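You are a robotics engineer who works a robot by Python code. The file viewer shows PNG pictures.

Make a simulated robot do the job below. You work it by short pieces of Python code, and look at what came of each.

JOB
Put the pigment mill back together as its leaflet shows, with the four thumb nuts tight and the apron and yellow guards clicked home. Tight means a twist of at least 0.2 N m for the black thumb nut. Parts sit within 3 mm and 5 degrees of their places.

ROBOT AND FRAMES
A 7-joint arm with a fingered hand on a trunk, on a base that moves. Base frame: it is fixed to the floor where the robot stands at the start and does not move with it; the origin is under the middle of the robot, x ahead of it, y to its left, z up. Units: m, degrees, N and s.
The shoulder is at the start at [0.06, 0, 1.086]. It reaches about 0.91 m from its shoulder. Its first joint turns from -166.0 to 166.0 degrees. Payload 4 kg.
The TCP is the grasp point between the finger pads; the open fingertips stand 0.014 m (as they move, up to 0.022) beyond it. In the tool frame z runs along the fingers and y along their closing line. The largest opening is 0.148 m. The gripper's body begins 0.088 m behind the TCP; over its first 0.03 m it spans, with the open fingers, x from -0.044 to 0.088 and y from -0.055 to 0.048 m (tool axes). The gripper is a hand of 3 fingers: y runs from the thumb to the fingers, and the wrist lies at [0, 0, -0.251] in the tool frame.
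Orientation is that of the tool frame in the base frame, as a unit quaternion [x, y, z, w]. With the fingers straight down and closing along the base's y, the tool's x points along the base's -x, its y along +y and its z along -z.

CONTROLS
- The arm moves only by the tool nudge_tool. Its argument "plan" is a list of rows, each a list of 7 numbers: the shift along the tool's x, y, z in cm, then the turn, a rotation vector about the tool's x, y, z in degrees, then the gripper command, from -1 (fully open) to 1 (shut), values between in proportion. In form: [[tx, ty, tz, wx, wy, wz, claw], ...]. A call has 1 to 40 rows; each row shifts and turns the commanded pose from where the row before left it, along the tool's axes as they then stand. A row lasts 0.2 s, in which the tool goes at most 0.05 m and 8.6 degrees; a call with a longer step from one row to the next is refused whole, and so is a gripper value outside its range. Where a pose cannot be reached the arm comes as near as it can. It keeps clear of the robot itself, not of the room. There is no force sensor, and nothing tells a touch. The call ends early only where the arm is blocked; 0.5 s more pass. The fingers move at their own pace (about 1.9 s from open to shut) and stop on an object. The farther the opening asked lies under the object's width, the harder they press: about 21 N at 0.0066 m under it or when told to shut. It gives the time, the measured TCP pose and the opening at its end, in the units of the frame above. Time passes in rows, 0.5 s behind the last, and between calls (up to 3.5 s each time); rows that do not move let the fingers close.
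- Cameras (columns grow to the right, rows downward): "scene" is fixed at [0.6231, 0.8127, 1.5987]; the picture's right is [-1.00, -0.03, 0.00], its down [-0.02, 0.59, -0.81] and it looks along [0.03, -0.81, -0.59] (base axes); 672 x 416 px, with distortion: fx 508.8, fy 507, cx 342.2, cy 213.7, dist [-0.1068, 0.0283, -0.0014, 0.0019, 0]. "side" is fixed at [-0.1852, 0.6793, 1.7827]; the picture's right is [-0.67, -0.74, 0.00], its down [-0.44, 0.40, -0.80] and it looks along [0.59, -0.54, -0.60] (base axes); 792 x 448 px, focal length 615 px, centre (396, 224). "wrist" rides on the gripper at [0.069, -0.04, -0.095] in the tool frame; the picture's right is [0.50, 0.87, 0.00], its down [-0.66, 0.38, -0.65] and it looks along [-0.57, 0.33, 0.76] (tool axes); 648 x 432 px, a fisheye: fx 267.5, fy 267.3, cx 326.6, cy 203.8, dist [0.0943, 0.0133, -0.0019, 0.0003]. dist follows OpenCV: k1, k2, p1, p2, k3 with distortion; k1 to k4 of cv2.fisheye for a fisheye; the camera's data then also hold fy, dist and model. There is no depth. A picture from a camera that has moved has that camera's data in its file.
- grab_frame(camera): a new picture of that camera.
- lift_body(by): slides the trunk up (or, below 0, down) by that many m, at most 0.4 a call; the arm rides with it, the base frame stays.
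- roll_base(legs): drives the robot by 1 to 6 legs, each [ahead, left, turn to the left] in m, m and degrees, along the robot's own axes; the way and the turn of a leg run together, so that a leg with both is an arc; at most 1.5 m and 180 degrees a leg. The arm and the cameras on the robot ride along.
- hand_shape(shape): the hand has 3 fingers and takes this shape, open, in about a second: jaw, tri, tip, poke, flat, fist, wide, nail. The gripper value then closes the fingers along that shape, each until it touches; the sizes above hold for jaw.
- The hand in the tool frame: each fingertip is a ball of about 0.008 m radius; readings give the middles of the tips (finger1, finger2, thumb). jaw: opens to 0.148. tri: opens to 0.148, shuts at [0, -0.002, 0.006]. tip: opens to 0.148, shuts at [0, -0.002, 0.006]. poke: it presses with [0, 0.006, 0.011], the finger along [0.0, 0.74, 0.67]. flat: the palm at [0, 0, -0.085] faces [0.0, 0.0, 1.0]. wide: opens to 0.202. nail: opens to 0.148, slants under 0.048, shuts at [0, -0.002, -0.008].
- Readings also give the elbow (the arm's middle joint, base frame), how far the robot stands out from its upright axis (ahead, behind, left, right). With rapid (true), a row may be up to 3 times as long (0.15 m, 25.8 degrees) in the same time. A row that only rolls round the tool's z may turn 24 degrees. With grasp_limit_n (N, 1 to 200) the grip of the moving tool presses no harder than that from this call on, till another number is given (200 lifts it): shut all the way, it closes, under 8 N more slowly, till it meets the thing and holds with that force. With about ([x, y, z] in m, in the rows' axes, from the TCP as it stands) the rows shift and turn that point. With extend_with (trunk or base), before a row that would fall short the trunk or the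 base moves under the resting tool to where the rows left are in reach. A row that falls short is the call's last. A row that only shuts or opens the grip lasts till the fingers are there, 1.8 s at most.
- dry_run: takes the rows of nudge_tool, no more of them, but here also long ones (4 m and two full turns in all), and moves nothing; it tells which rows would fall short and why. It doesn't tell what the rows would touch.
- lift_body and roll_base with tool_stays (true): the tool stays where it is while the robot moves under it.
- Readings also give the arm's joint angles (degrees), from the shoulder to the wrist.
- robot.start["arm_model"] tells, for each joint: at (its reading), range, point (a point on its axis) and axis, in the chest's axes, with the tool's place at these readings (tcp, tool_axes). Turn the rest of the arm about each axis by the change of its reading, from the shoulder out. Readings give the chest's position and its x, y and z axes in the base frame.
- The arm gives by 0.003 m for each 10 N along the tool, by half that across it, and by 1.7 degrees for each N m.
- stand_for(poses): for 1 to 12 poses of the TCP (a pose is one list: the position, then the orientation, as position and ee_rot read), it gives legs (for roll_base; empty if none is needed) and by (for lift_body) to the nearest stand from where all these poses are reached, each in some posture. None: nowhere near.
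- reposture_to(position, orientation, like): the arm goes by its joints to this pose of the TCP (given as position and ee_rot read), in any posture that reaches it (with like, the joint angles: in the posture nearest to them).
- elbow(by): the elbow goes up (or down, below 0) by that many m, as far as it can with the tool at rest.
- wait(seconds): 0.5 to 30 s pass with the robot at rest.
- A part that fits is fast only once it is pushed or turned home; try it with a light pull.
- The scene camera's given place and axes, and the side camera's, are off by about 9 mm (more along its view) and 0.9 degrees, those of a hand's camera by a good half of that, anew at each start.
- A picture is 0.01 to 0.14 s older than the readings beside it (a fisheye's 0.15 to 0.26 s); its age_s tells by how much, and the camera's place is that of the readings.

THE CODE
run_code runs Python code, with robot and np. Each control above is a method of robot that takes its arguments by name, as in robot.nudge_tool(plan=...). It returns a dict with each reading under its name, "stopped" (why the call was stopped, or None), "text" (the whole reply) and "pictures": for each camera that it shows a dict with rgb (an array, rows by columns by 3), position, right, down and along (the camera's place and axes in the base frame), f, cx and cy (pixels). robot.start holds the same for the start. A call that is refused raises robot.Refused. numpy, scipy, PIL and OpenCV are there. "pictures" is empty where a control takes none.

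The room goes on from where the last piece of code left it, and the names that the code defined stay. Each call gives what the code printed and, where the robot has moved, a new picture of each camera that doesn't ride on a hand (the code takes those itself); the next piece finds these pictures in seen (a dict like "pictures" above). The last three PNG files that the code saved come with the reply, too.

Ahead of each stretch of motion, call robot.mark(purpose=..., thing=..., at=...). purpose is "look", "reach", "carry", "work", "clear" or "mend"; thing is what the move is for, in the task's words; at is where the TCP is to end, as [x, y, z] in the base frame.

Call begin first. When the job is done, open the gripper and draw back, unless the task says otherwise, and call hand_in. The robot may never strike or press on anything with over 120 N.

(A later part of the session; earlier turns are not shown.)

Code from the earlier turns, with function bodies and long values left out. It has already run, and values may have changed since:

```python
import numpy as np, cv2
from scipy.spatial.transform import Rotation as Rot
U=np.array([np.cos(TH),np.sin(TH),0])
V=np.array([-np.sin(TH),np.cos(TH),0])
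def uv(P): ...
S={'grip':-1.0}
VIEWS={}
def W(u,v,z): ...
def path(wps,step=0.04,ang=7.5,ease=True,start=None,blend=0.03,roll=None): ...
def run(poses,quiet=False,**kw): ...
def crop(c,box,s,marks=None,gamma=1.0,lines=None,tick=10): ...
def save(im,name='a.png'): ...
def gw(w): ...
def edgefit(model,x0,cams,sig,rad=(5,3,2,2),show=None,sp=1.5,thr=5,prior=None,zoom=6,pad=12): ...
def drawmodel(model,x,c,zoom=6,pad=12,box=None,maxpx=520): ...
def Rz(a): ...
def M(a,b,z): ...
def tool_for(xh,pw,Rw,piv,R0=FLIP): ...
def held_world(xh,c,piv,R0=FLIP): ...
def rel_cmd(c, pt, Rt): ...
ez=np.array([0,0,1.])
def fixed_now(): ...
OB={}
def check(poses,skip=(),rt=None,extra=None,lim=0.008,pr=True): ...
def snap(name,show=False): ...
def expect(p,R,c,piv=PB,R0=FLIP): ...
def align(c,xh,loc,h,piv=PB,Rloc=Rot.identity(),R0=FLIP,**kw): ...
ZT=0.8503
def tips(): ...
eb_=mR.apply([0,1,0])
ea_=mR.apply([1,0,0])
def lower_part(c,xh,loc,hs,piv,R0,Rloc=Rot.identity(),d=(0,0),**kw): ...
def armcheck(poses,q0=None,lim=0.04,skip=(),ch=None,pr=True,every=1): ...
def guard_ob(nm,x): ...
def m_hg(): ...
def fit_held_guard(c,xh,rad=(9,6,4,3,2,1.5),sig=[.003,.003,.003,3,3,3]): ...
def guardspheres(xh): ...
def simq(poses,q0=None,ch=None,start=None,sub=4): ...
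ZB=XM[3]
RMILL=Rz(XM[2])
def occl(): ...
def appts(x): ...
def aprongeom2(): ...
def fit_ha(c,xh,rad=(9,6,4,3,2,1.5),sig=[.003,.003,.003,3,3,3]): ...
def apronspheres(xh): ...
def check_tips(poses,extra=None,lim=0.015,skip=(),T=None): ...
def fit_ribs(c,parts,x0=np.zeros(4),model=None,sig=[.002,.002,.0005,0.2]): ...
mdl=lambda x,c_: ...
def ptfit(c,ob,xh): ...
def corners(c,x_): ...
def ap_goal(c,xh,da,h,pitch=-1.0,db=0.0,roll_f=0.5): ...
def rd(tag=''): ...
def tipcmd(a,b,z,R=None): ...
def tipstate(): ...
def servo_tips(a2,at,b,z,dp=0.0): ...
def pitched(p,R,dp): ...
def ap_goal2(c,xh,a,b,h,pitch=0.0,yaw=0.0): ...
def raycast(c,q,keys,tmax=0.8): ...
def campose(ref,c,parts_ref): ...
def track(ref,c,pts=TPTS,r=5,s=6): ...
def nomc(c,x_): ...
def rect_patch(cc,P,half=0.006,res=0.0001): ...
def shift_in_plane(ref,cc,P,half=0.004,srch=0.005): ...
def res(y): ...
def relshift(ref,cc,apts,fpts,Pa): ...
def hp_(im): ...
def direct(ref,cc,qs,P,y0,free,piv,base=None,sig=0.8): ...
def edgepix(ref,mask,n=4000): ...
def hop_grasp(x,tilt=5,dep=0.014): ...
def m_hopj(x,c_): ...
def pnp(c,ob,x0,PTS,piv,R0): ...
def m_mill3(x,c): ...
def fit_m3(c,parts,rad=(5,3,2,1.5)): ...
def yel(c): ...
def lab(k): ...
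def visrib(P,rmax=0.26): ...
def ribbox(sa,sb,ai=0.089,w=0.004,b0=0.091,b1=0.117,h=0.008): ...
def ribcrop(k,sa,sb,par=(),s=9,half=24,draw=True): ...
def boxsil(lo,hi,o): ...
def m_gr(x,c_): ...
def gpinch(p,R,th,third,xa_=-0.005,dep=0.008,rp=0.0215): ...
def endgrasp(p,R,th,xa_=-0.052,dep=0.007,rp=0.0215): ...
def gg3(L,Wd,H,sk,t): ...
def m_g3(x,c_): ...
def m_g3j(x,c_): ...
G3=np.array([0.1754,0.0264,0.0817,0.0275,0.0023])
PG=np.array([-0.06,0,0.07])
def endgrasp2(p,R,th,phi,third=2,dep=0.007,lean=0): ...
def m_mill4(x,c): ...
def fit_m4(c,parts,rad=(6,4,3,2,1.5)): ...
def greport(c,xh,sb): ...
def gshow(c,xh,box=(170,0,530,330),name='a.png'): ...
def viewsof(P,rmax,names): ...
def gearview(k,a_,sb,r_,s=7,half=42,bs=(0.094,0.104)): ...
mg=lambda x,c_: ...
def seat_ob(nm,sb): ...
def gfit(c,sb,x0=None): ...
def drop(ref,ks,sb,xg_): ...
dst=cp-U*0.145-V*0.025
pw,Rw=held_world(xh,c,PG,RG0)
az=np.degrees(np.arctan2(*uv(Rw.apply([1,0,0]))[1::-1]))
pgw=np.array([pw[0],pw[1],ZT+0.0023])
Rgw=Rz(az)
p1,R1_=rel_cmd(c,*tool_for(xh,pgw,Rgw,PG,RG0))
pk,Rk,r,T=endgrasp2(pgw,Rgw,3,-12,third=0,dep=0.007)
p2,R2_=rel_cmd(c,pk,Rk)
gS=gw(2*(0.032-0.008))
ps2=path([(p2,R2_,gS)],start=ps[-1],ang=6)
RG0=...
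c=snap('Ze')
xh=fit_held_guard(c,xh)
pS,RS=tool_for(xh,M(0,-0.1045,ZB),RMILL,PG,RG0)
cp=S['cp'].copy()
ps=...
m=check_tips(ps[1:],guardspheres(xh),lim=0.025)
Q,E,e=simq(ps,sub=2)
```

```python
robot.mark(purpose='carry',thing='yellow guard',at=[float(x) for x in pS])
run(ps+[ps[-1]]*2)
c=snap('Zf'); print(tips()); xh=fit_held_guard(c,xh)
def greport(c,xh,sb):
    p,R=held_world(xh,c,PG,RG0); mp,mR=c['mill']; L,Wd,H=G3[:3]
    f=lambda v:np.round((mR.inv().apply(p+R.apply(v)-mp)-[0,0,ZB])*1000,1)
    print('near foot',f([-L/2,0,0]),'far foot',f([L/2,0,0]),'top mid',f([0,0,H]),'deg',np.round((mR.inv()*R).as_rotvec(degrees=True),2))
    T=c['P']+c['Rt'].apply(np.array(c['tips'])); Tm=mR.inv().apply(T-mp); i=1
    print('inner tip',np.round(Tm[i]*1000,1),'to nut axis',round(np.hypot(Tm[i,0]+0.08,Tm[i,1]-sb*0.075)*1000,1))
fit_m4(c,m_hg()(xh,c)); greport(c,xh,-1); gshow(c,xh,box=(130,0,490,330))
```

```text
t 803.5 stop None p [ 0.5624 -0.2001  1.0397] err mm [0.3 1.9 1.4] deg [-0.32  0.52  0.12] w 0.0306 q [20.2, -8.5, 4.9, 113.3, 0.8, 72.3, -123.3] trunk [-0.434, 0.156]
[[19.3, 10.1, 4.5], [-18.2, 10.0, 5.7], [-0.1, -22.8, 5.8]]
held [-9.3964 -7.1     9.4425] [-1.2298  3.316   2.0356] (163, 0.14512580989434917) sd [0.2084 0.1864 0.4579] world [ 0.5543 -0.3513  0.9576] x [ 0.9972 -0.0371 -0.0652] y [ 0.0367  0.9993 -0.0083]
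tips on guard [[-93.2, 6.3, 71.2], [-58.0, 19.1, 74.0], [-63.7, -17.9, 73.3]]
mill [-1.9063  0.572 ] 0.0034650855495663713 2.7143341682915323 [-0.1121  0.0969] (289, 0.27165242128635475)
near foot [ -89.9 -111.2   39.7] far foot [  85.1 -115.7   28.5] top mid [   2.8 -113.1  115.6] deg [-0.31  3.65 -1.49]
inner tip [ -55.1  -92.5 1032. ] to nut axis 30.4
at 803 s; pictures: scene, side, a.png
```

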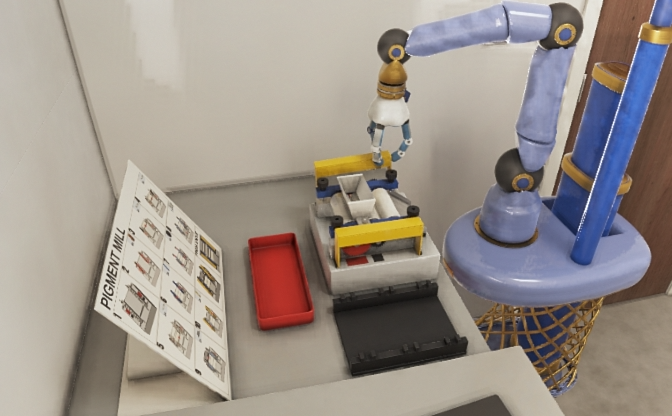

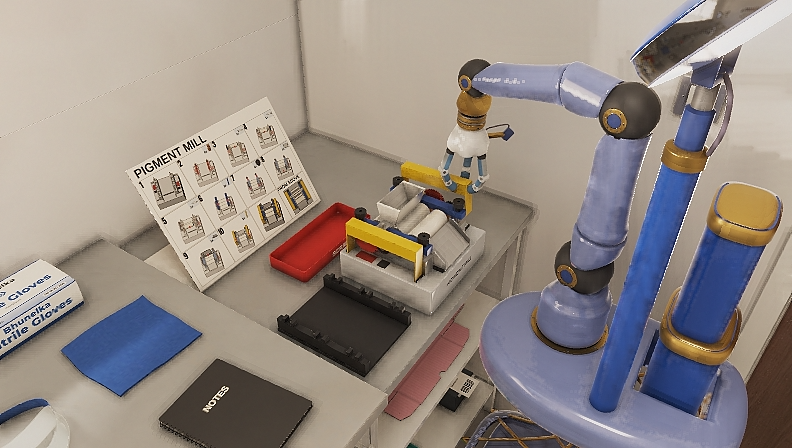

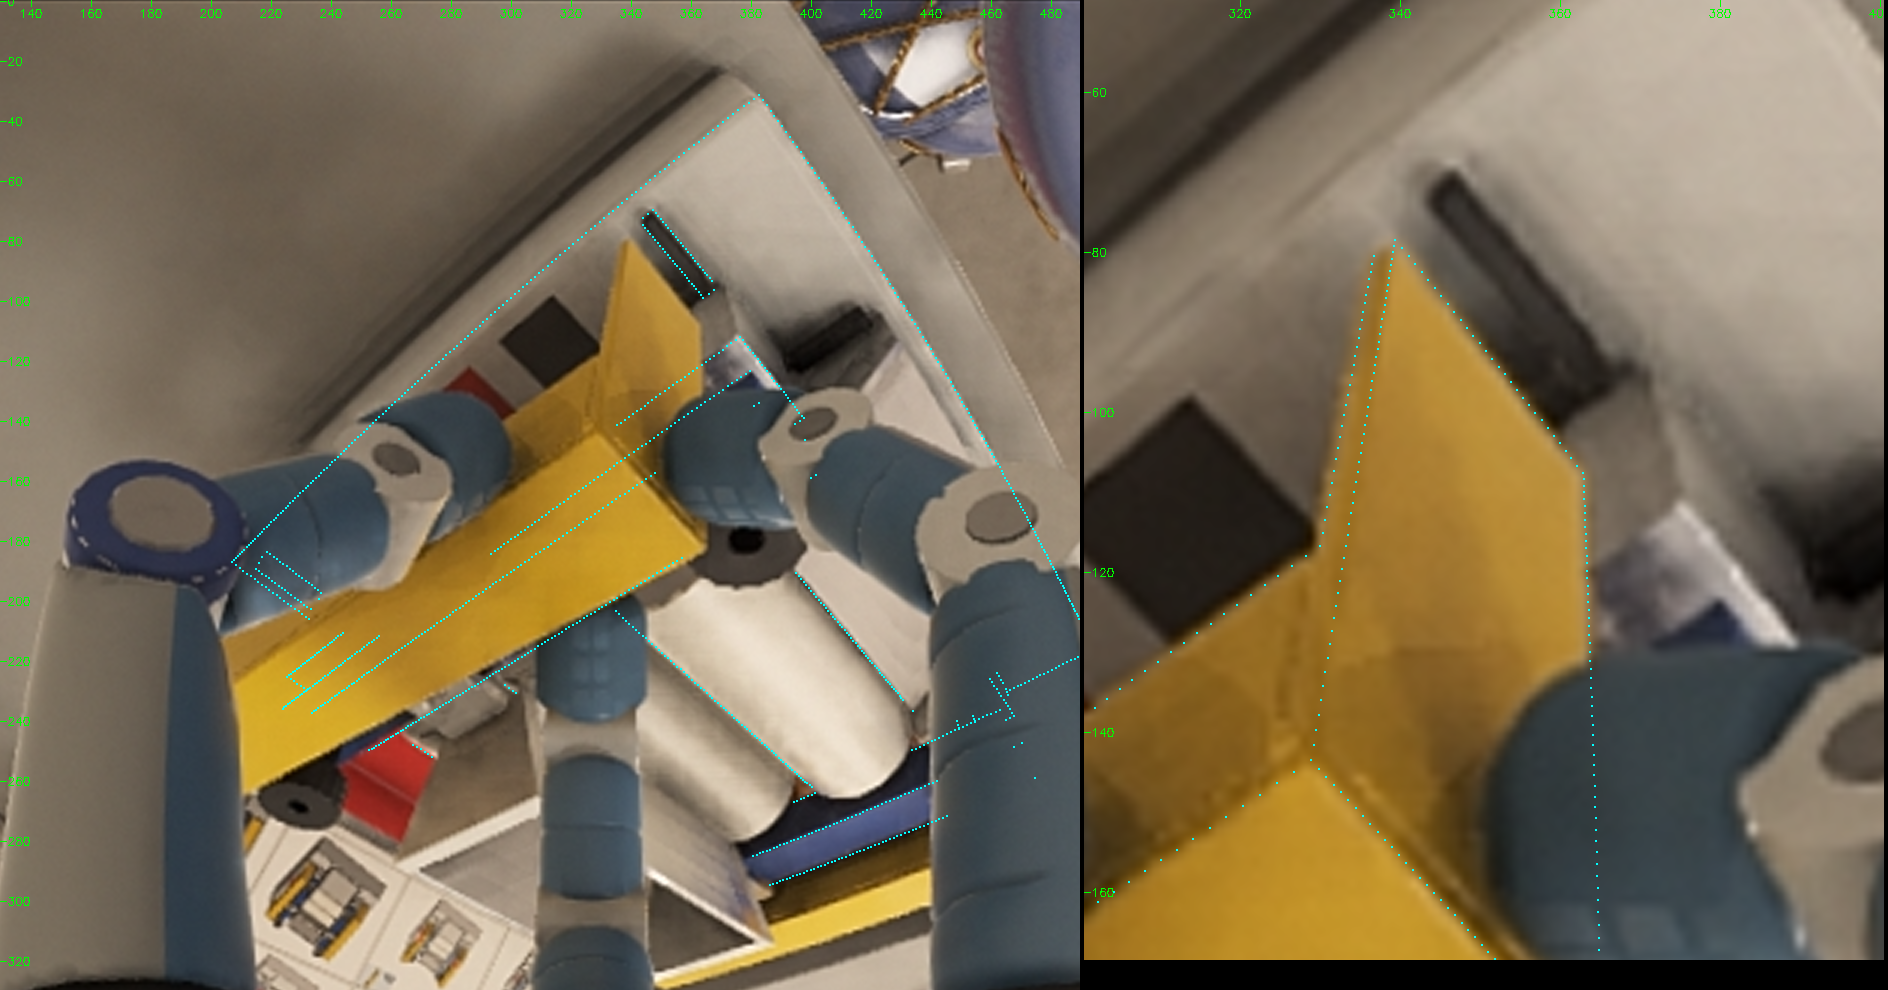

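```python
align(c,xh,np.array([0.0,-0.1043,ZB]),0.028,PG,Rot.identity(),RG0,settle=2,ang=2.2,step=0.006)
c=snap('Zg'); print(tips()); xh=fit_held_guard(c,xh,rad=(6,4,3,2,1.5)); fit_m4(c,m_hg()(xh,c)); greport(c,xh,-1); gshow(c,xh,box=(130,0,490,330))
```

```text
t 804.7 stop None p [ 0.5571 -0.1955  1.0295] err mm [-0.5  0.5  1.8] deg [-0.28  0.27  0.28] w 0.0311 q [19.7, -11.7, 4.4, 118.5, 2.6, 66.6, -125.7] trunk [-0.434, 0.156]
[[19.3, 10.1, 4.5], [-18.2, 10.0, 5.7], [0.6, -23.9, 6.4]]
held [-9.4332 -7.1736  9.3821] [-1.1376  3.3248  2.3373] (169, 0.18234579193486877) sd [0.1951 0.1687 0.4244] world [ 0.557  -0.3423  0.952 ] x [ 0.9999 -0.0125  0.0037] y [ 0.0125  0.9999 -0.0027]
tips on guard [[-93.3, 6.2, 71.1], [-58.2, 19.1, 73.9], [-63.9, -19.2, 72.5]]
mill [-1.9918 -0.1014] -0.161568188052718 3.1232287170917354 [-0.1807  0.0509] (286, 0.2437046152701633)
near foot [ -87.2 -103.8   27.6] far foot [  88.2 -103.5   28.5] top mid [   0.2 -103.7  109.7] deg [ 0.03 -0.27  0.08]
inner tip [ -58.   -84.6 1022.2] to nut axis 24.0
at 805 s; pictures: scene, side, a.png
```

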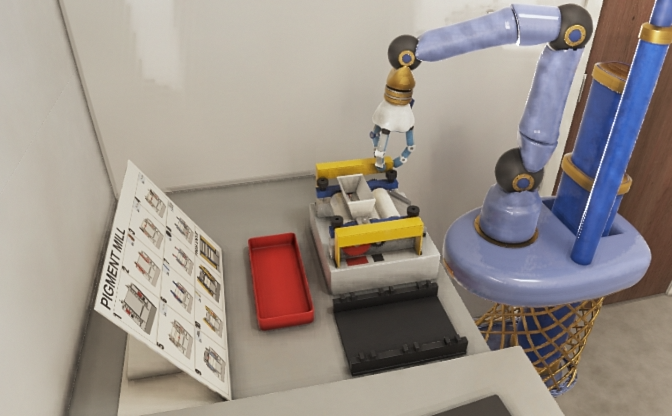

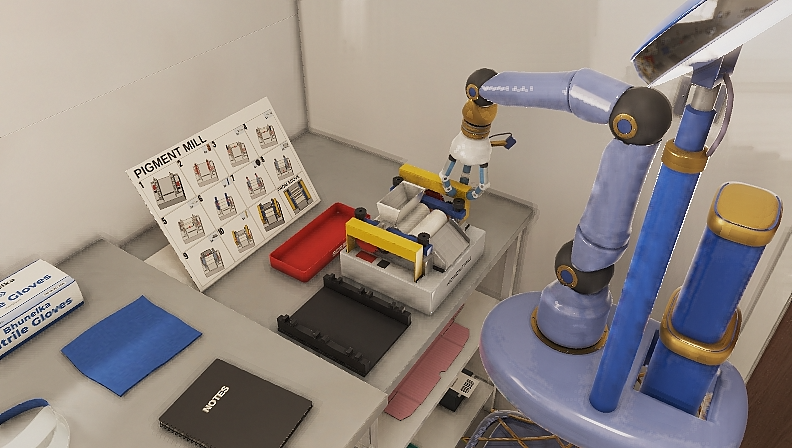

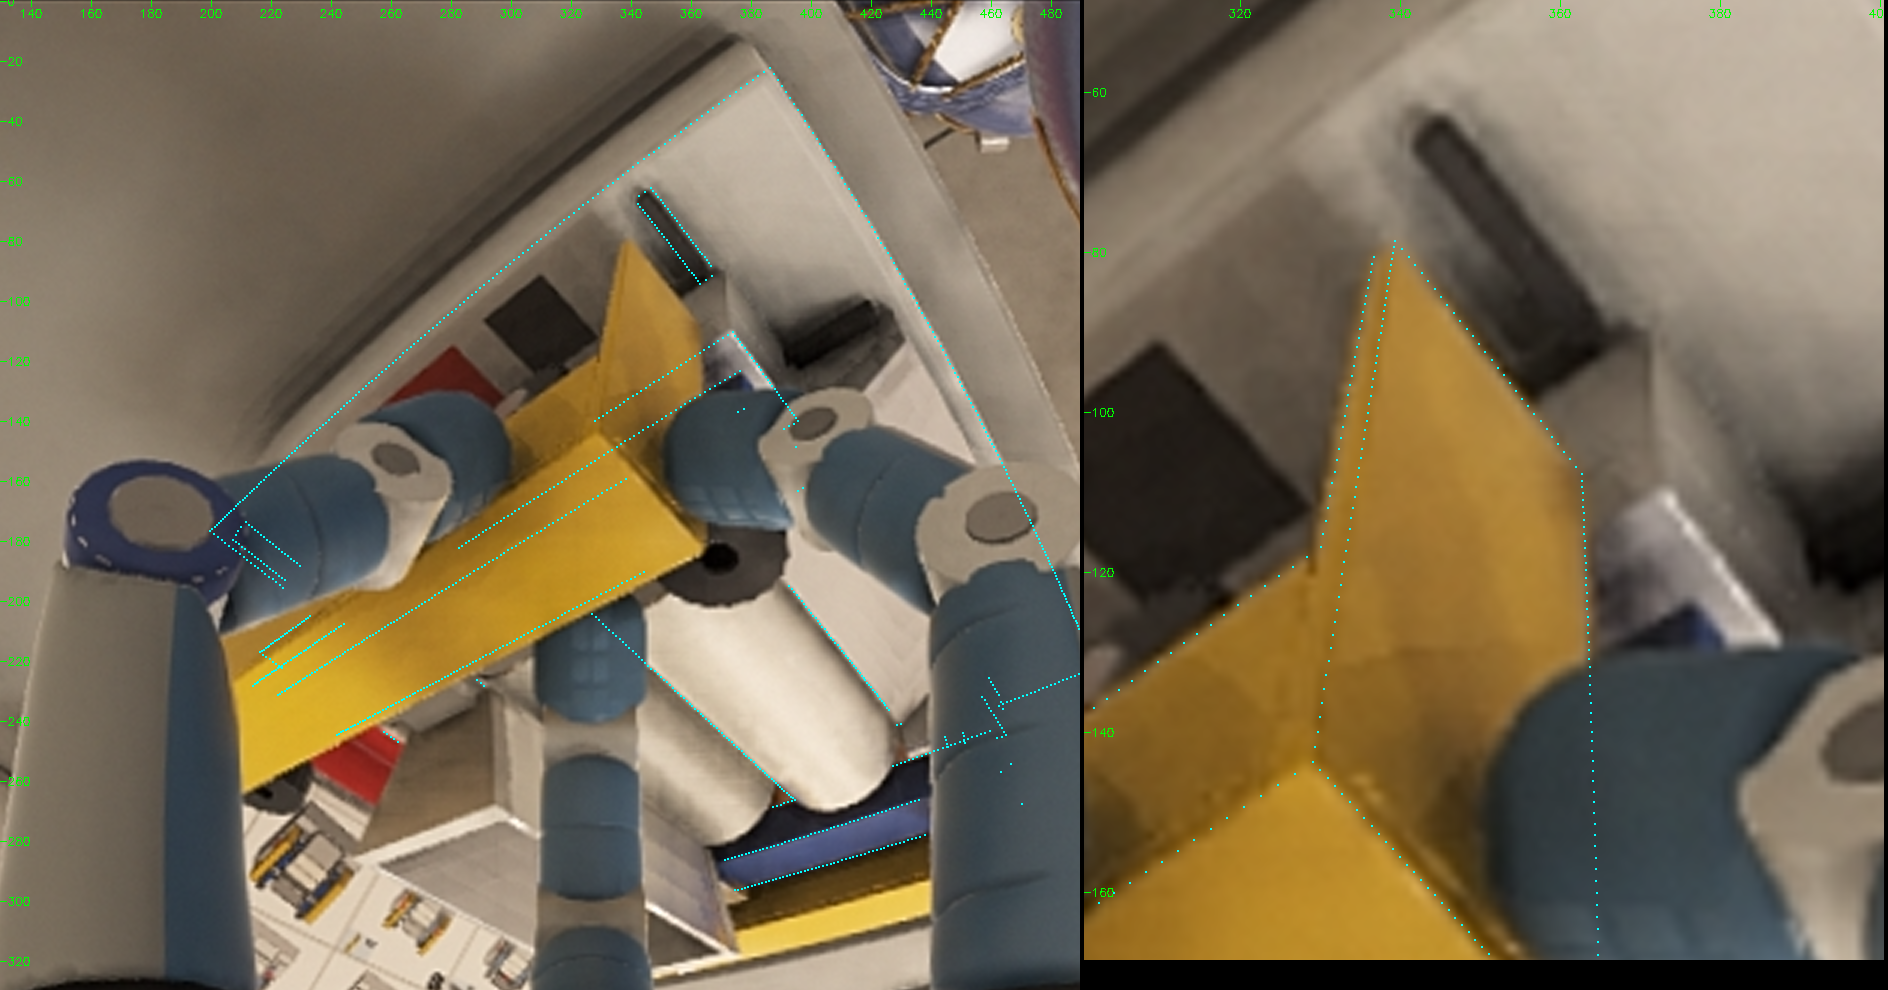

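```python
lower_part(c,xh,np.array([0.0,-0.1045,ZB]),[0.026,0.022,0.018,0.014,0.0115,0.011,0.011],PG,RG0)
c=snap('Zh'); print(tips()); xh=fit_held_guard(c,xh,rad=(6,4,3,2,1.5)); fit_m4(c,m_hg()(xh,c)); greport(c,xh,-1); gshow(c,xh,box=(130,0,490,330))
```

```text
t 806.4 stop None p [ 0.5592 -0.1954  1.0117] err mm [1.6 1.5 0.7] deg [-0.19  0.03  0.36] w 0.0312 q [19.6, -11.0, 4.2, 120.9, 2.6, 63.6, -125.9] trunk [-0.434, 0.156]
[[19.3, 10.1, 4.5], [-18.2, 10.0, 5.7], [0.6, -23.9, 6.4]]
held [-9.4193 -7.4027  9.2454] [-1.1749  3.134   2.5552] (158, 0.14109732231810007) sd [0.193  0.1621 0.4243] world [ 0.5578 -0.3434  0.9346] x [ 0.9999 -0.0159  0.0053] y [ 0.0159  0.9999 -0.0008]
tips on guard [[-93.4, 6.3, 71.1], [-58.3, 19.4, 73.7], [-63.9, -19.0, 72.5]]
mill [-0.6922 -0.0474] -0.25400083475487556 1.4835538475950991 [0.0098 0.0433] (278, 0.29116697693632027)
near foot [ -87.5 -104.8   12.1] far foot [  87.9 -104.9   13.1] top mid [  -0.3 -104.8   94.3] deg [-0.06 -0.35 -0.02]
inner tip [ -58.5  -85.4 1006.5] to nut axis 23.9
at 806 s; pictures: scene, side, a.png
```

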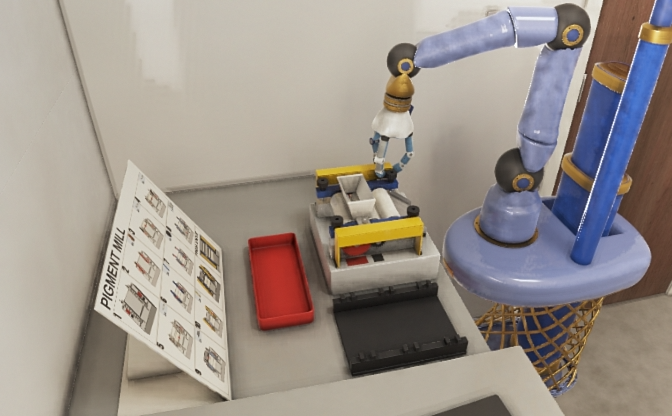

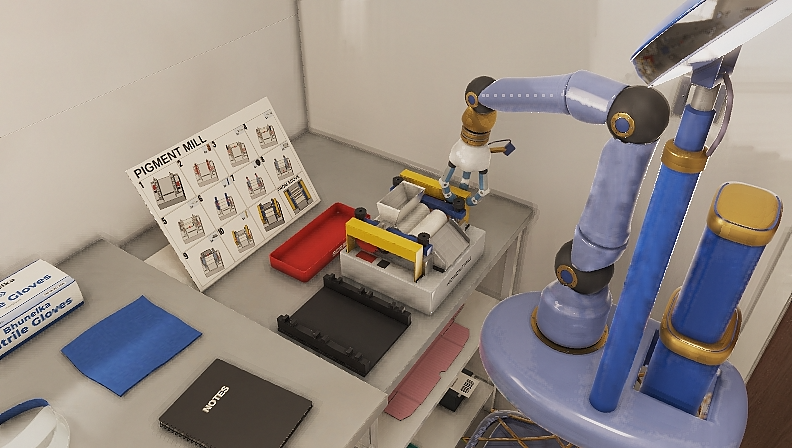

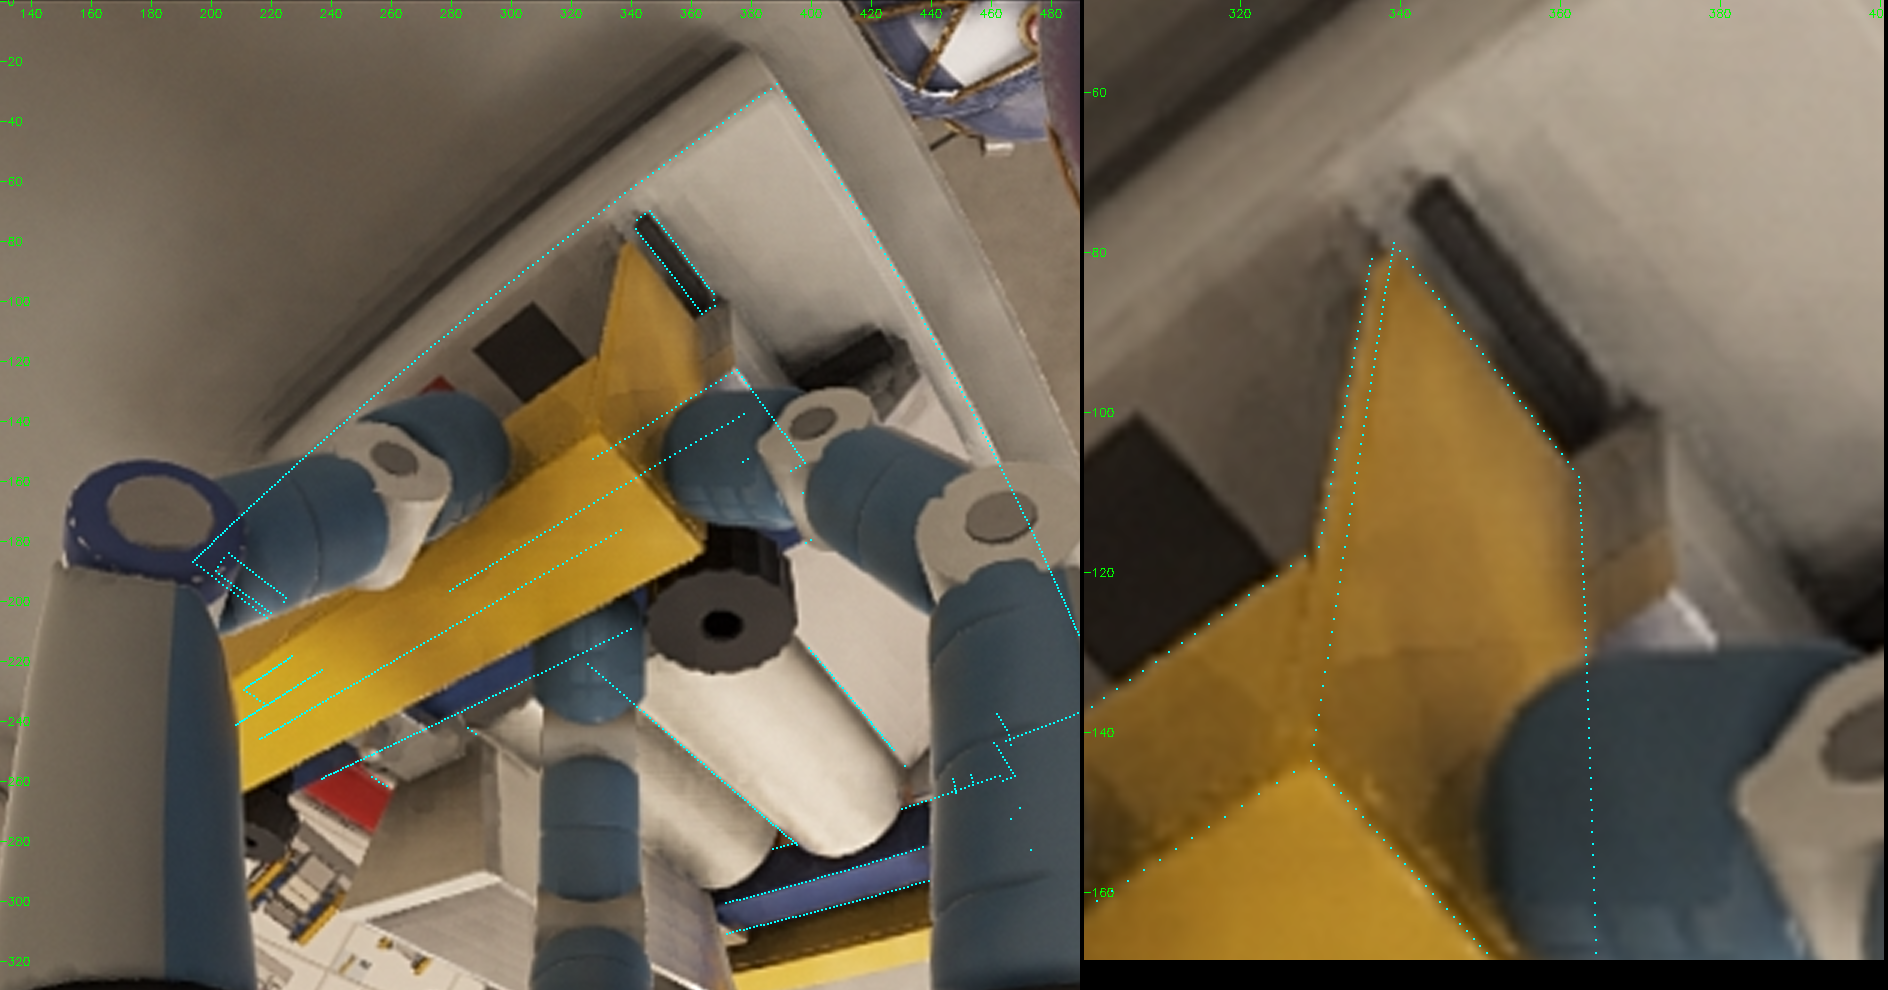

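```python
lower_part(c,xh,np.array([0.0,-0.1046,ZB]),[0.0115,0.009,0.0065,0.004,0.0024,0.0024],PG,RG0)
c=snap('Zi'); print(tips()); xh=fit_held_guard(c,xh,rad=(6,4,3,2,1.5)); fit_m4(c,m_hg()(xh,c)); greport(c,xh,-1); gshow(c,xh,box=(130,0,490,330))
```

```text
t 807.8 stop None p [ 0.5581 -0.1947  1.0013] err mm [0.3 2.  0. ] deg [-0.19  0.27 -0.17] w 0.0301 q [19.5, -10.1, 4.3, 121.9, 2.4, 62.2, -125.3] trunk [-0.434, 0.156]
[[19.3, 10.1, 4.5], [-19.3, 9.1, 5.3], [0.6, -23.9, 6.4]]
held [-8.9055 -7.4878  8.6589] [-0.1484  2.7417  1.848 ] (162, 0.23848150678115496) sd [0.2156 0.1813 0.4715] world [ 0.5572 -0.3442  0.9252] x [ 0.9999 -0.0124  0.0083] y [ 0.0125  0.9998 -0.0149]
tips on guard [[-92.8, 6.9, 71.0], [-56.2, 19.1, 74.0], [-63.6, -18.7, 71.7]]
mill [-1.6592  0.48  ] -0.08273735258104464 0.962886701557458 [-0.0234  0.1424] (239, 0.27989707922901447)
near foot [ -87.4 -106.2    2.7] far foot [  88.  -106.1    4.6] top mid [  -0.6 -105.    85.3] deg [-0.83 -0.62 -0.  ]
inner tip [-56.7 -86.  997.3] to nut axis 25.8
at 808 s; pictures: scene, side, a.png
```

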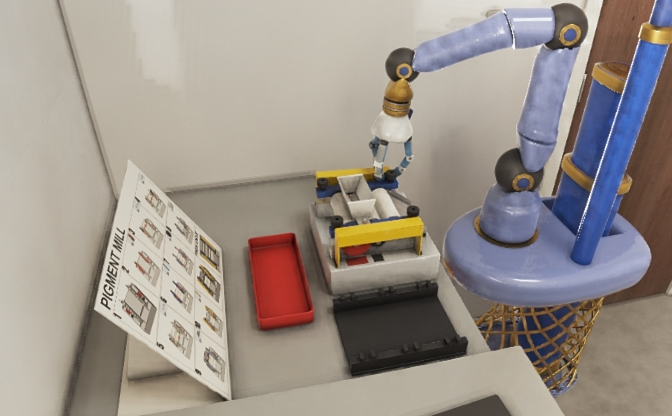

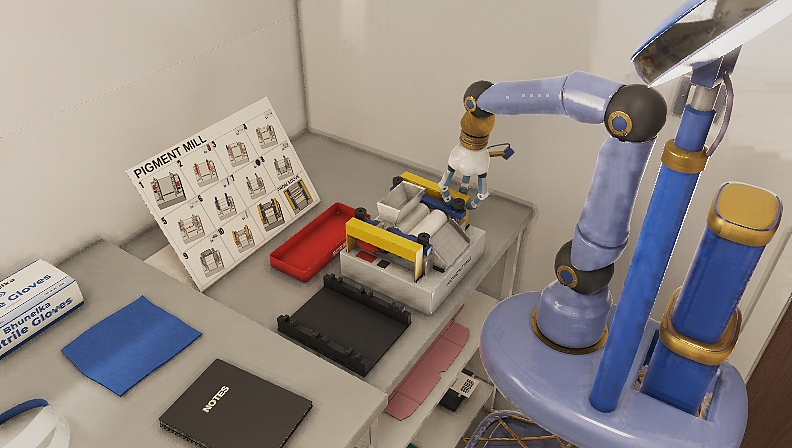

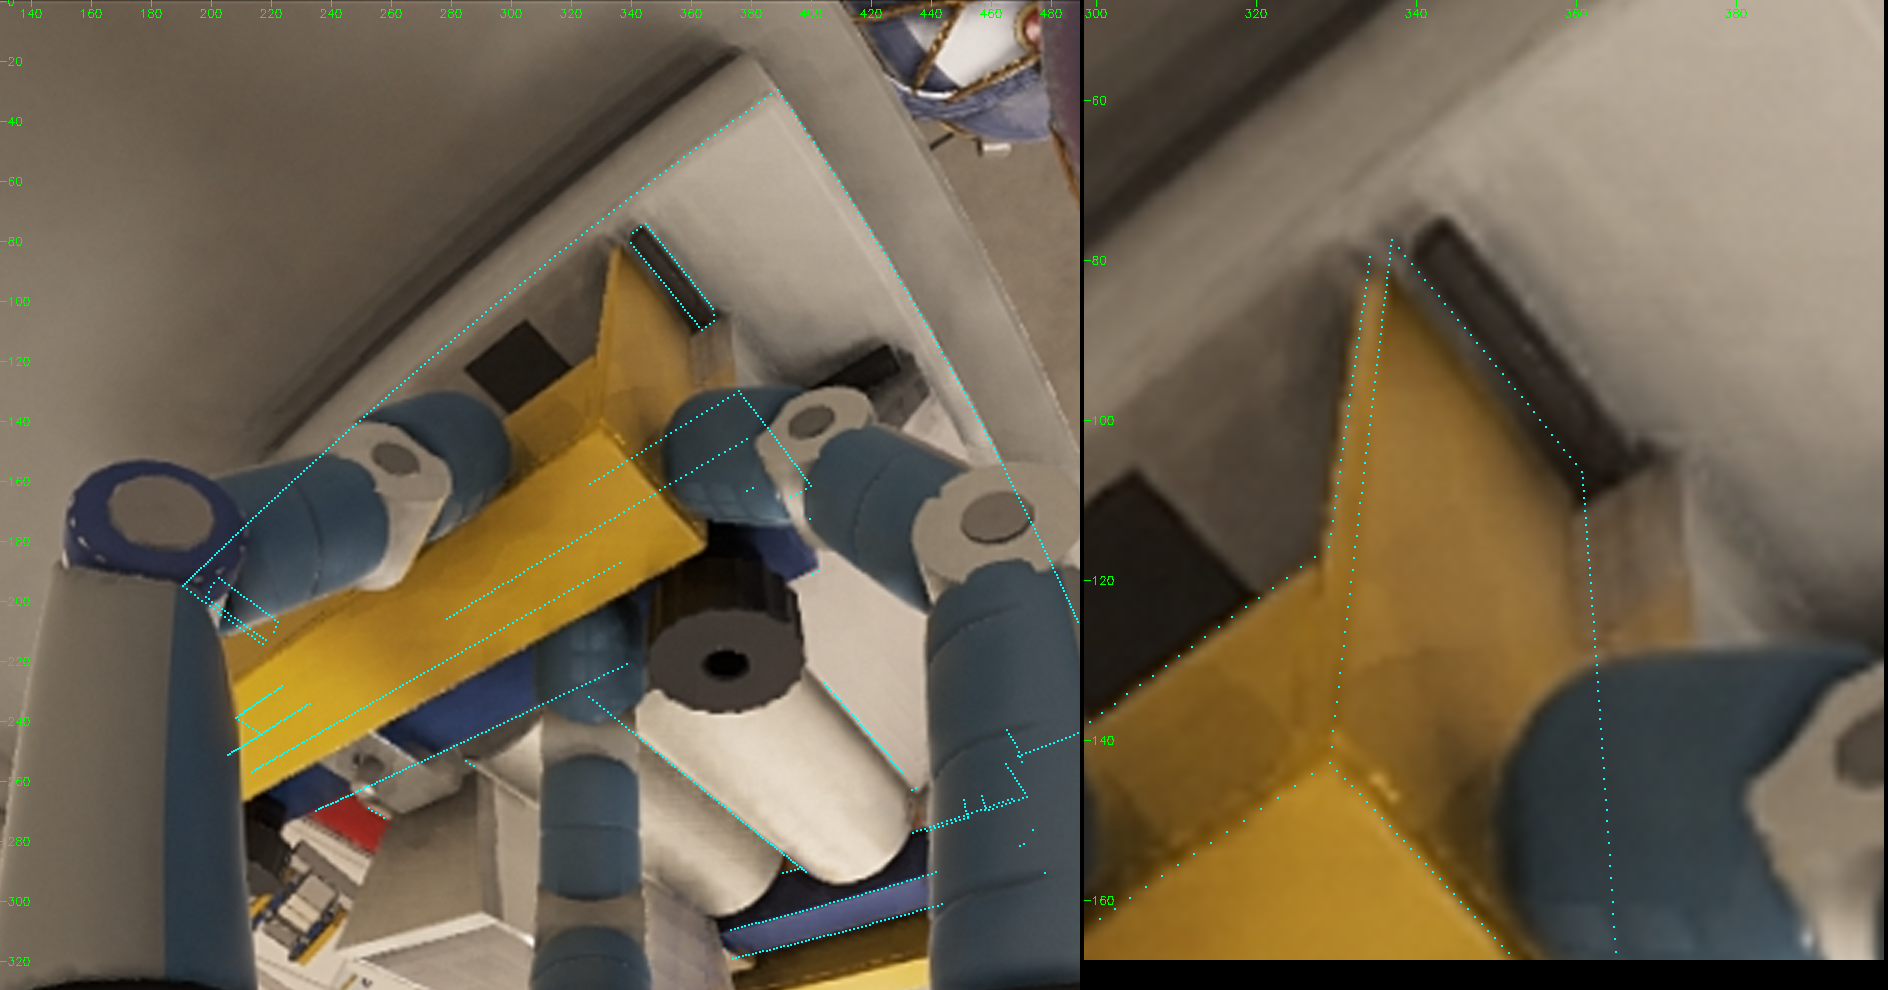

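```python
x0=xh.copy(); x0[3:]=[-1.2,1.0,2.5]
def gpts():
    L,Wd,H,sk,t=G3; return {'fo':(-L/2,-Wd/2,0),'fi':(-L/2,Wd/2,0),'to':(-L/2,-Wd/2,H),'ti':(-L/2,Wd/2,H),'sk':(-L/2+t,-Wd/2,H-sk)}
save([crop(VIEWS[k],(300,60,400,200),7,gamma=0.8) for k in ('Zh','Zi')],'a.png')
cs,cd=fixed_now()
save([crop(cs,(300,155,420,215),8),crop(cd,(385,160,490,230),8)],'b.png')
xs=xh.copy()
for i,x0 in enumerate(([-1.2,1.2,2.5],[-1.2,2.0,2.5],[-1.2,0.5,2.5])):
    x_=np.r_[-0.0094,-0.0074,0.0092,x0]; x_,sd=edgefit(m_hg(),x_,[c],[.003,.003,.003,3,3,3],rad=(2.5,2,1.5),sp=2); print(np.round(x_[:3]*1000,2),np.round(x_[3:],2),edgefit.q); greport(c,x_,-1)
```

```text
[-9.61 -7.4   9.26] [-0.22  1.64  2.5 ] (164, 0.17262871752819625)
near foot [ -85.4 -105.     1.7] far foot [  89.9 -106.8    6.7] top mid [  -0.1 -105.4   85.8] deg [-0.35 -1.64 -0.62]
inner tip [-56.7 -86.  997.3] to nut axis 25.8
[-8.91 -7.49  8.66] [-0.12  2.74  1.84] (162, 0.23658170406765816)
near foot [ -87.4 -106.2    2.7] far foot [  88.  -106.2    4.6] top mid [  -0.6 -105.    85.3] deg [-0.85 -0.62  0.  ]
inner tip [-56.7 -86.  997.3] to nut axis 25.8
[-9.6  -7.4   9.25] [-0.23  1.63  2.51] (164, 0.16621149831653537)
near foot [ -85.4 -105.     1.7] far foot [  89.9 -106.8    6.7] top mid [  -0.1 -105.4   85.9] deg [-0.34 -1.64 -0.62]
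inner tip [-56.7 -86.  997.3] to nut axis 25.8
at 808 s; pictures: a.png, b.png
```

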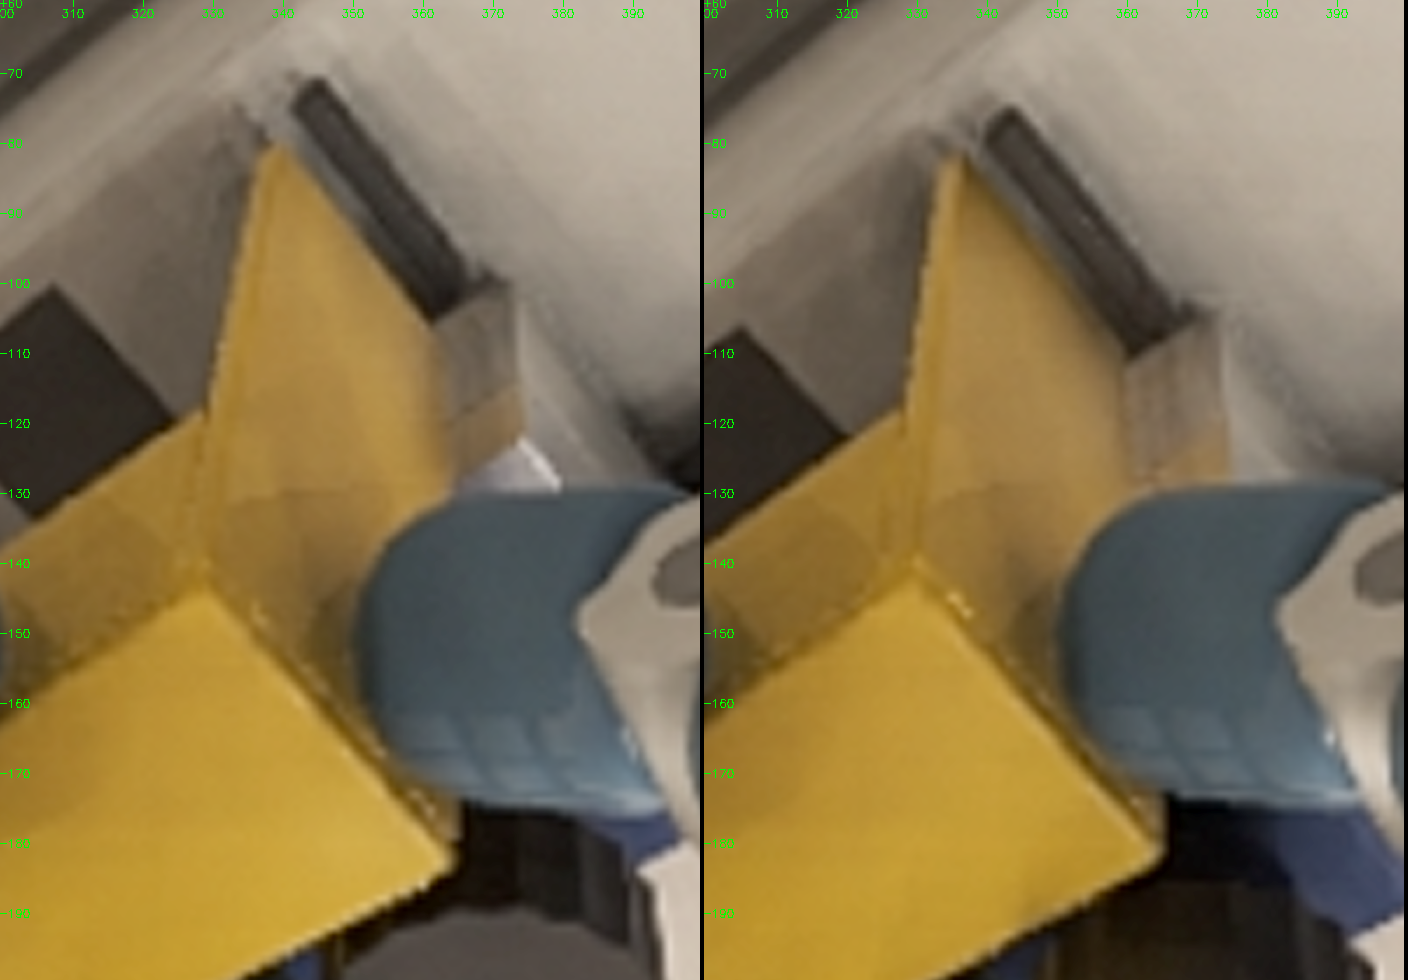

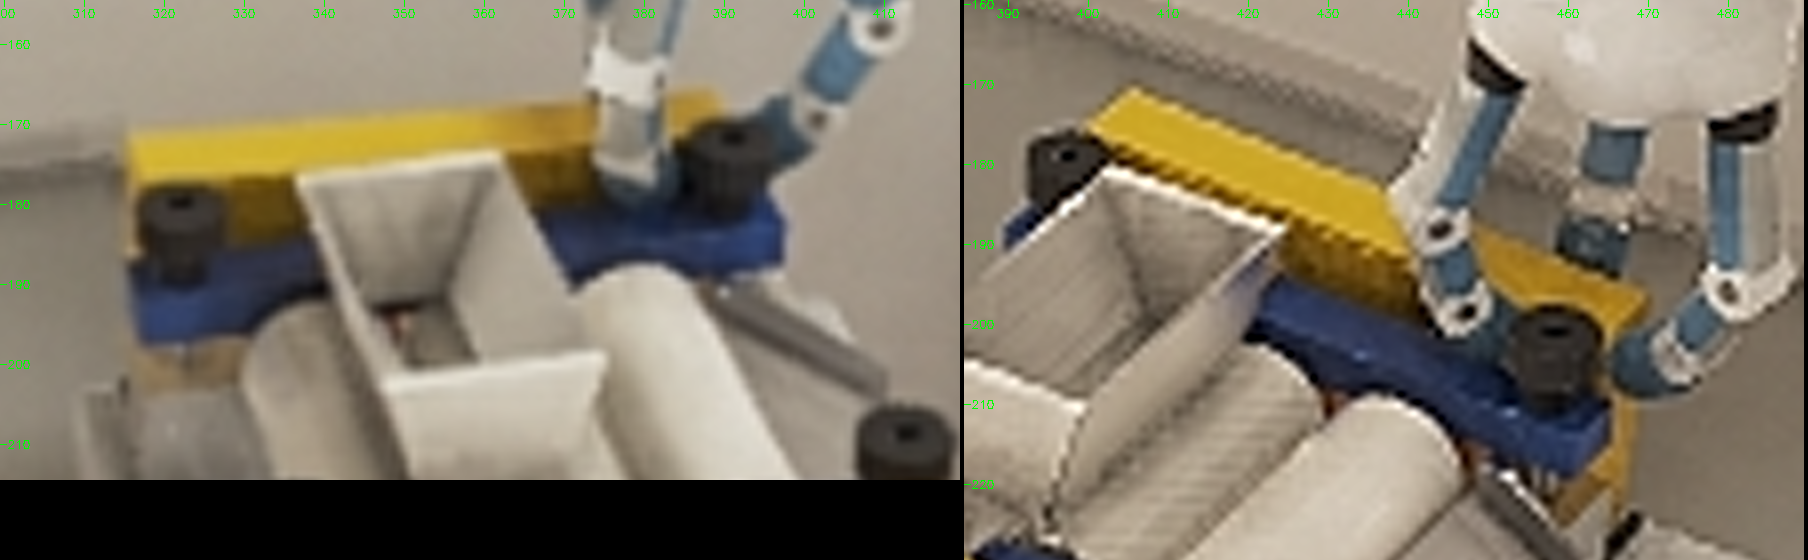

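```python
xh=x_.copy()
robot.mark(purpose='mend',thing='yellow guard',at=[float(x) for x in S['cp']+ez*0.009])
cp=S['cp'].copy()
run([(cp+ez*h-ea_*d_,S['cR'],1.0) for h,d_ in ((0.003,0),(0.007,0.0004),(0.0095,0.0008),(0.0095,0.0008))])
c=snap('Zj'); print(tips()); xh[4]+=0.7; xh=fit_held_guard(c,xh,rad=(4,3,2,1.5)); fit_m4(c,m_hg()(xh,c)); greport(c,xh,-1); gshow(c,xh,box=(130,0,490,330))
```

```text
t 808.6 stop None p [ 0.5578 -0.1961  1.0119] err mm [0.8 0.8 1.1] deg [-0.19  0.27 -0.17] w 0.0301 q [19.5, -10.7, 4.1, 120.6, 2.4, 64.1, -125.4] trunk [-0.434, 0.156]
[[19.3, 10.1, 4.5], [-19.3, 9.1, 5.3], [0.6, -23.9, 6.4]]
held [-9.4795 -7.4158  9.3252] [-0.2456  2.6708  2.5897] (166, 0.1680497485403043) sd [0.1886 0.1553 0.4084] world [ 0.5575 -0.3454  0.9348] x [ 0.9996 -0.0258  0.0095] y [ 0.026   0.9996 -0.0119]
tips on guard [[-93.4, 6.2, 71.6], [-57.0, 18.9, 74.6], [-63.9, -19.0, 72.3]]
mill [-0.2805 -0.8623] -0.14410803352132384 2.924784800954262 [0.0812 0.0144] (252, 0.25739249049085433)
near foot [ -88.4 -105.    10.6] far foot [  87.  -107.2   12.4] top mid [  -1.5 -105.    93.2] deg [-0.76 -0.55 -0.71]
inner tip [ -58.2  -85.5 1005.8] to nut axis 24.2
at 809 s; pictures: scene, side, a.png
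```

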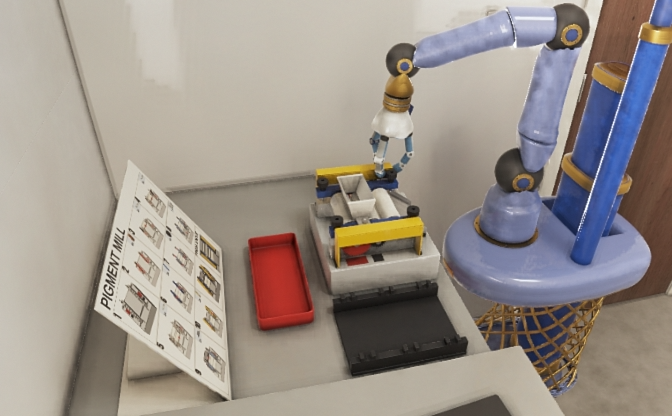

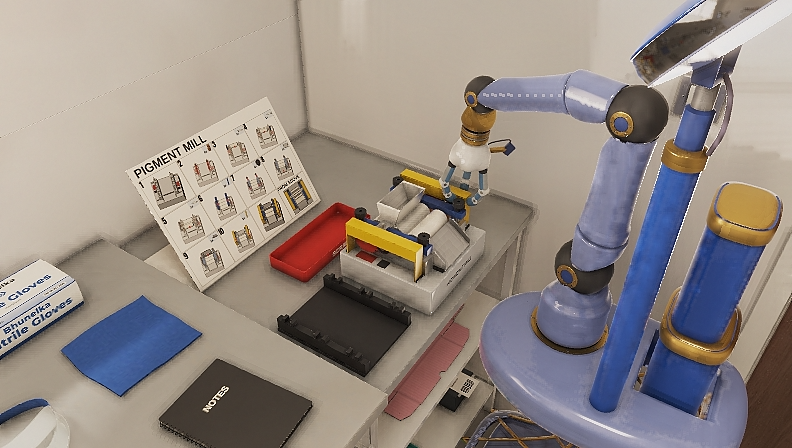

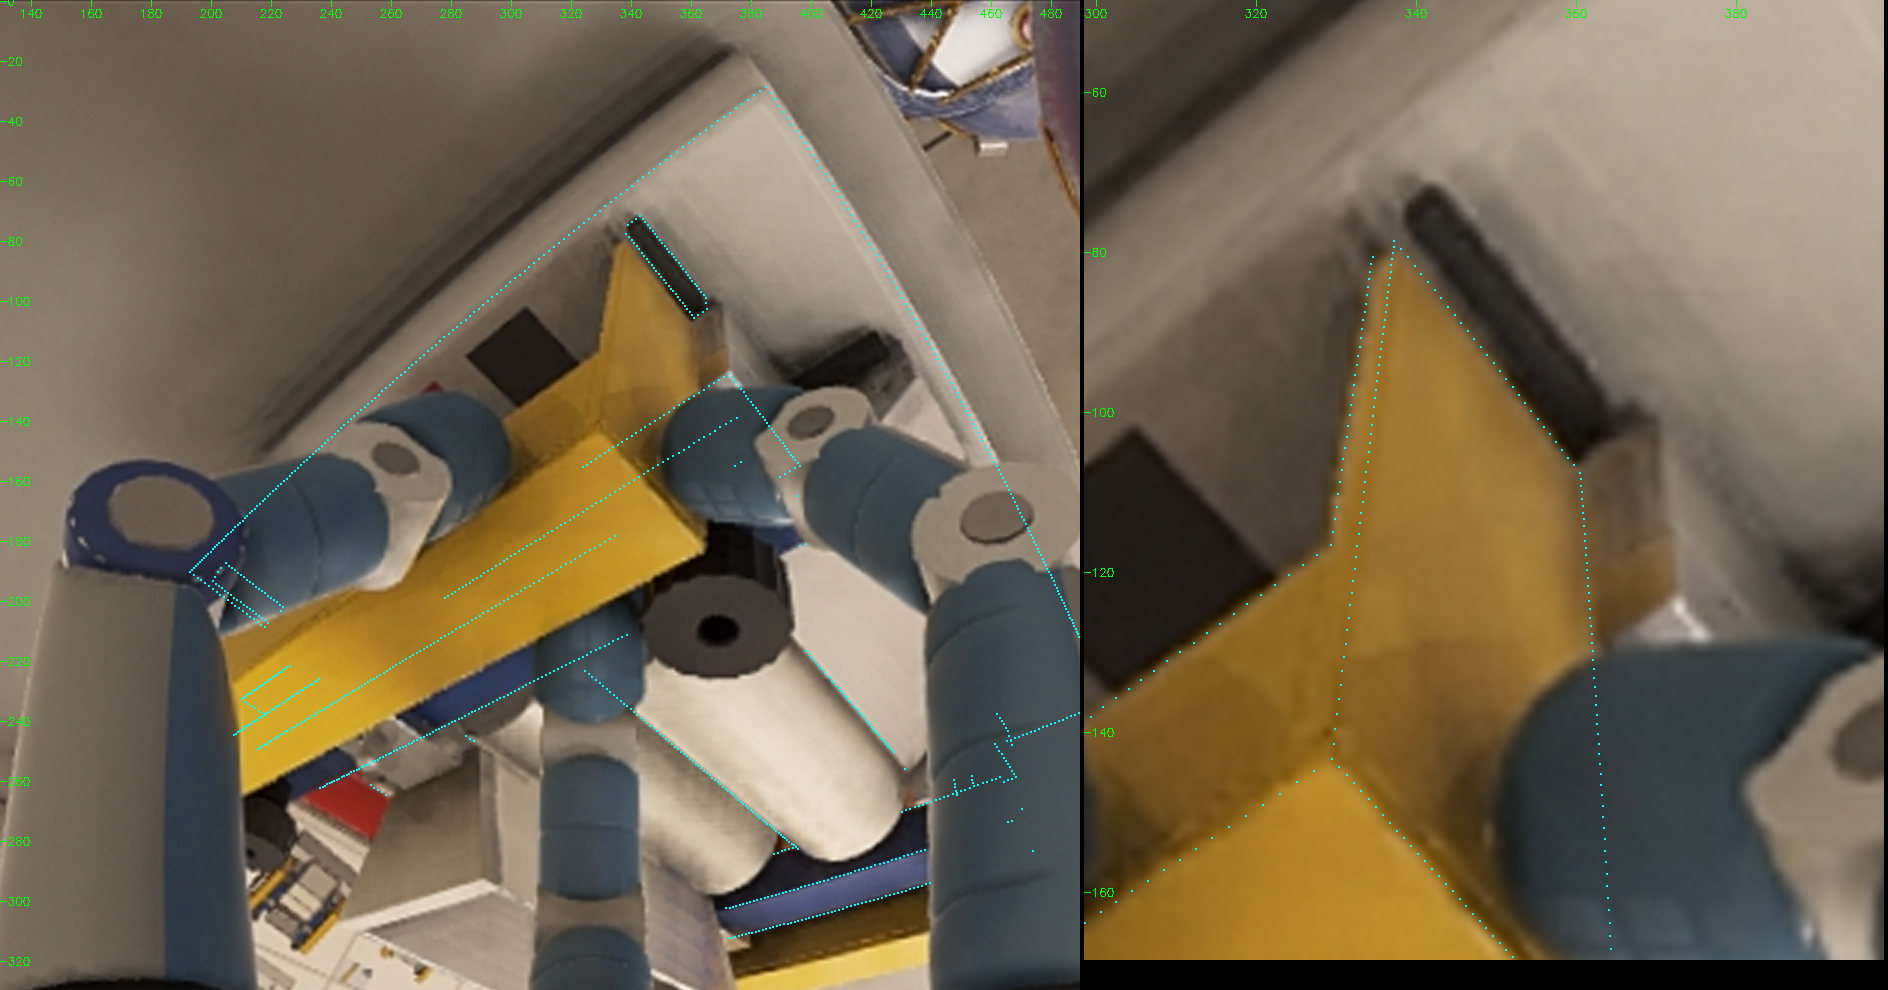

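```python
def foot_cmd(c,xh,a,b,z,pitch):
    mp,mR=c['mill']; Rw=mR*Rot.from_euler('y',pitch,degrees=True); pw=mp+mR.apply([a,b,ZB+z])-Rw.apply([-G3[0]/2,0,0])
    return (*rel_cmd(c,*tool_for(xh,pw,Rw,PG,RG0)),1.0)
b_=-0.1046
ps=[foot_cmd(c,xh,*v) for v in ((-0.0879,b_,0.010,-0.8),(-0.0878,b_,0.008,-1.1),(-0.0878,b_,0.005,-1.6),(-0.0884,b_,0.0042,-1.7),(-0.0889,b_,0.004,-1.6),(-0.0889,b_,0.0035,-1.0),(-0.0887,b_,0.003,-0.4),(-0.0883,b_,0.0026,0),(-0.0881,b_,0.0026,0))]
robot.mark(purpose='carry',thing='yellow guard',at=[float(x) for x in ps[-1][0]])
run(ps)
c=snap('Zk'); print(tips()); xh=fit_held_guard(c,xh,rad=(3,2,1.5)); fit_m4(c,m_hg()(xh,c)); greport(c,xh,-1); gshow(c,xh,box=(130,0,490,330))
```

```text
t 810.5 stop None p [ 0.5585 -0.1964  1.0027] err mm [0.4 0.6 0.1] deg [-0.06  0.13  0.01] w 0.03 q [19.3, -9.7, 3.4, 121.2, 3.3, 63.2, -127.2] trunk [-0.434, 0.156]
[[19.3, 10.1, 4.5], [-19.3, 9.1, 5.3], [0.6, -23.9, 6.4]]
held [-9.652  -7.4579  9.5319] [0.0462 2.6758 3.0042] (167, 0.1649945546222355) sd [0.1937 0.1594 0.4209] world [ 0.5576 -0.3436  0.9256] x [ 0.9998 -0.0173  0.0044] y [ 0.0173  0.9999 -0.0005]
tips on guard [[-93.7, 5.9, 71.9], [-57.4, 18.8, 74.8], [-63.9, -19.1, 72.5]]
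mill [-0.8178 -0.1717] -0.12641909897334325 1.222117059900055 [-0.0237  0.1623] (241, 0.2866705698703646)
near foot [ -87.7 -104.6    3.2] far foot [  87.7 -105.3    4.4] top mid [  -0.6 -104.9   85.5] deg [-0.01 -0.42 -0.23]
inner tip [-57.9 -85.8 998.7] to nut axis 24.6
at 811 s; pictures: scene, side, a.png
```

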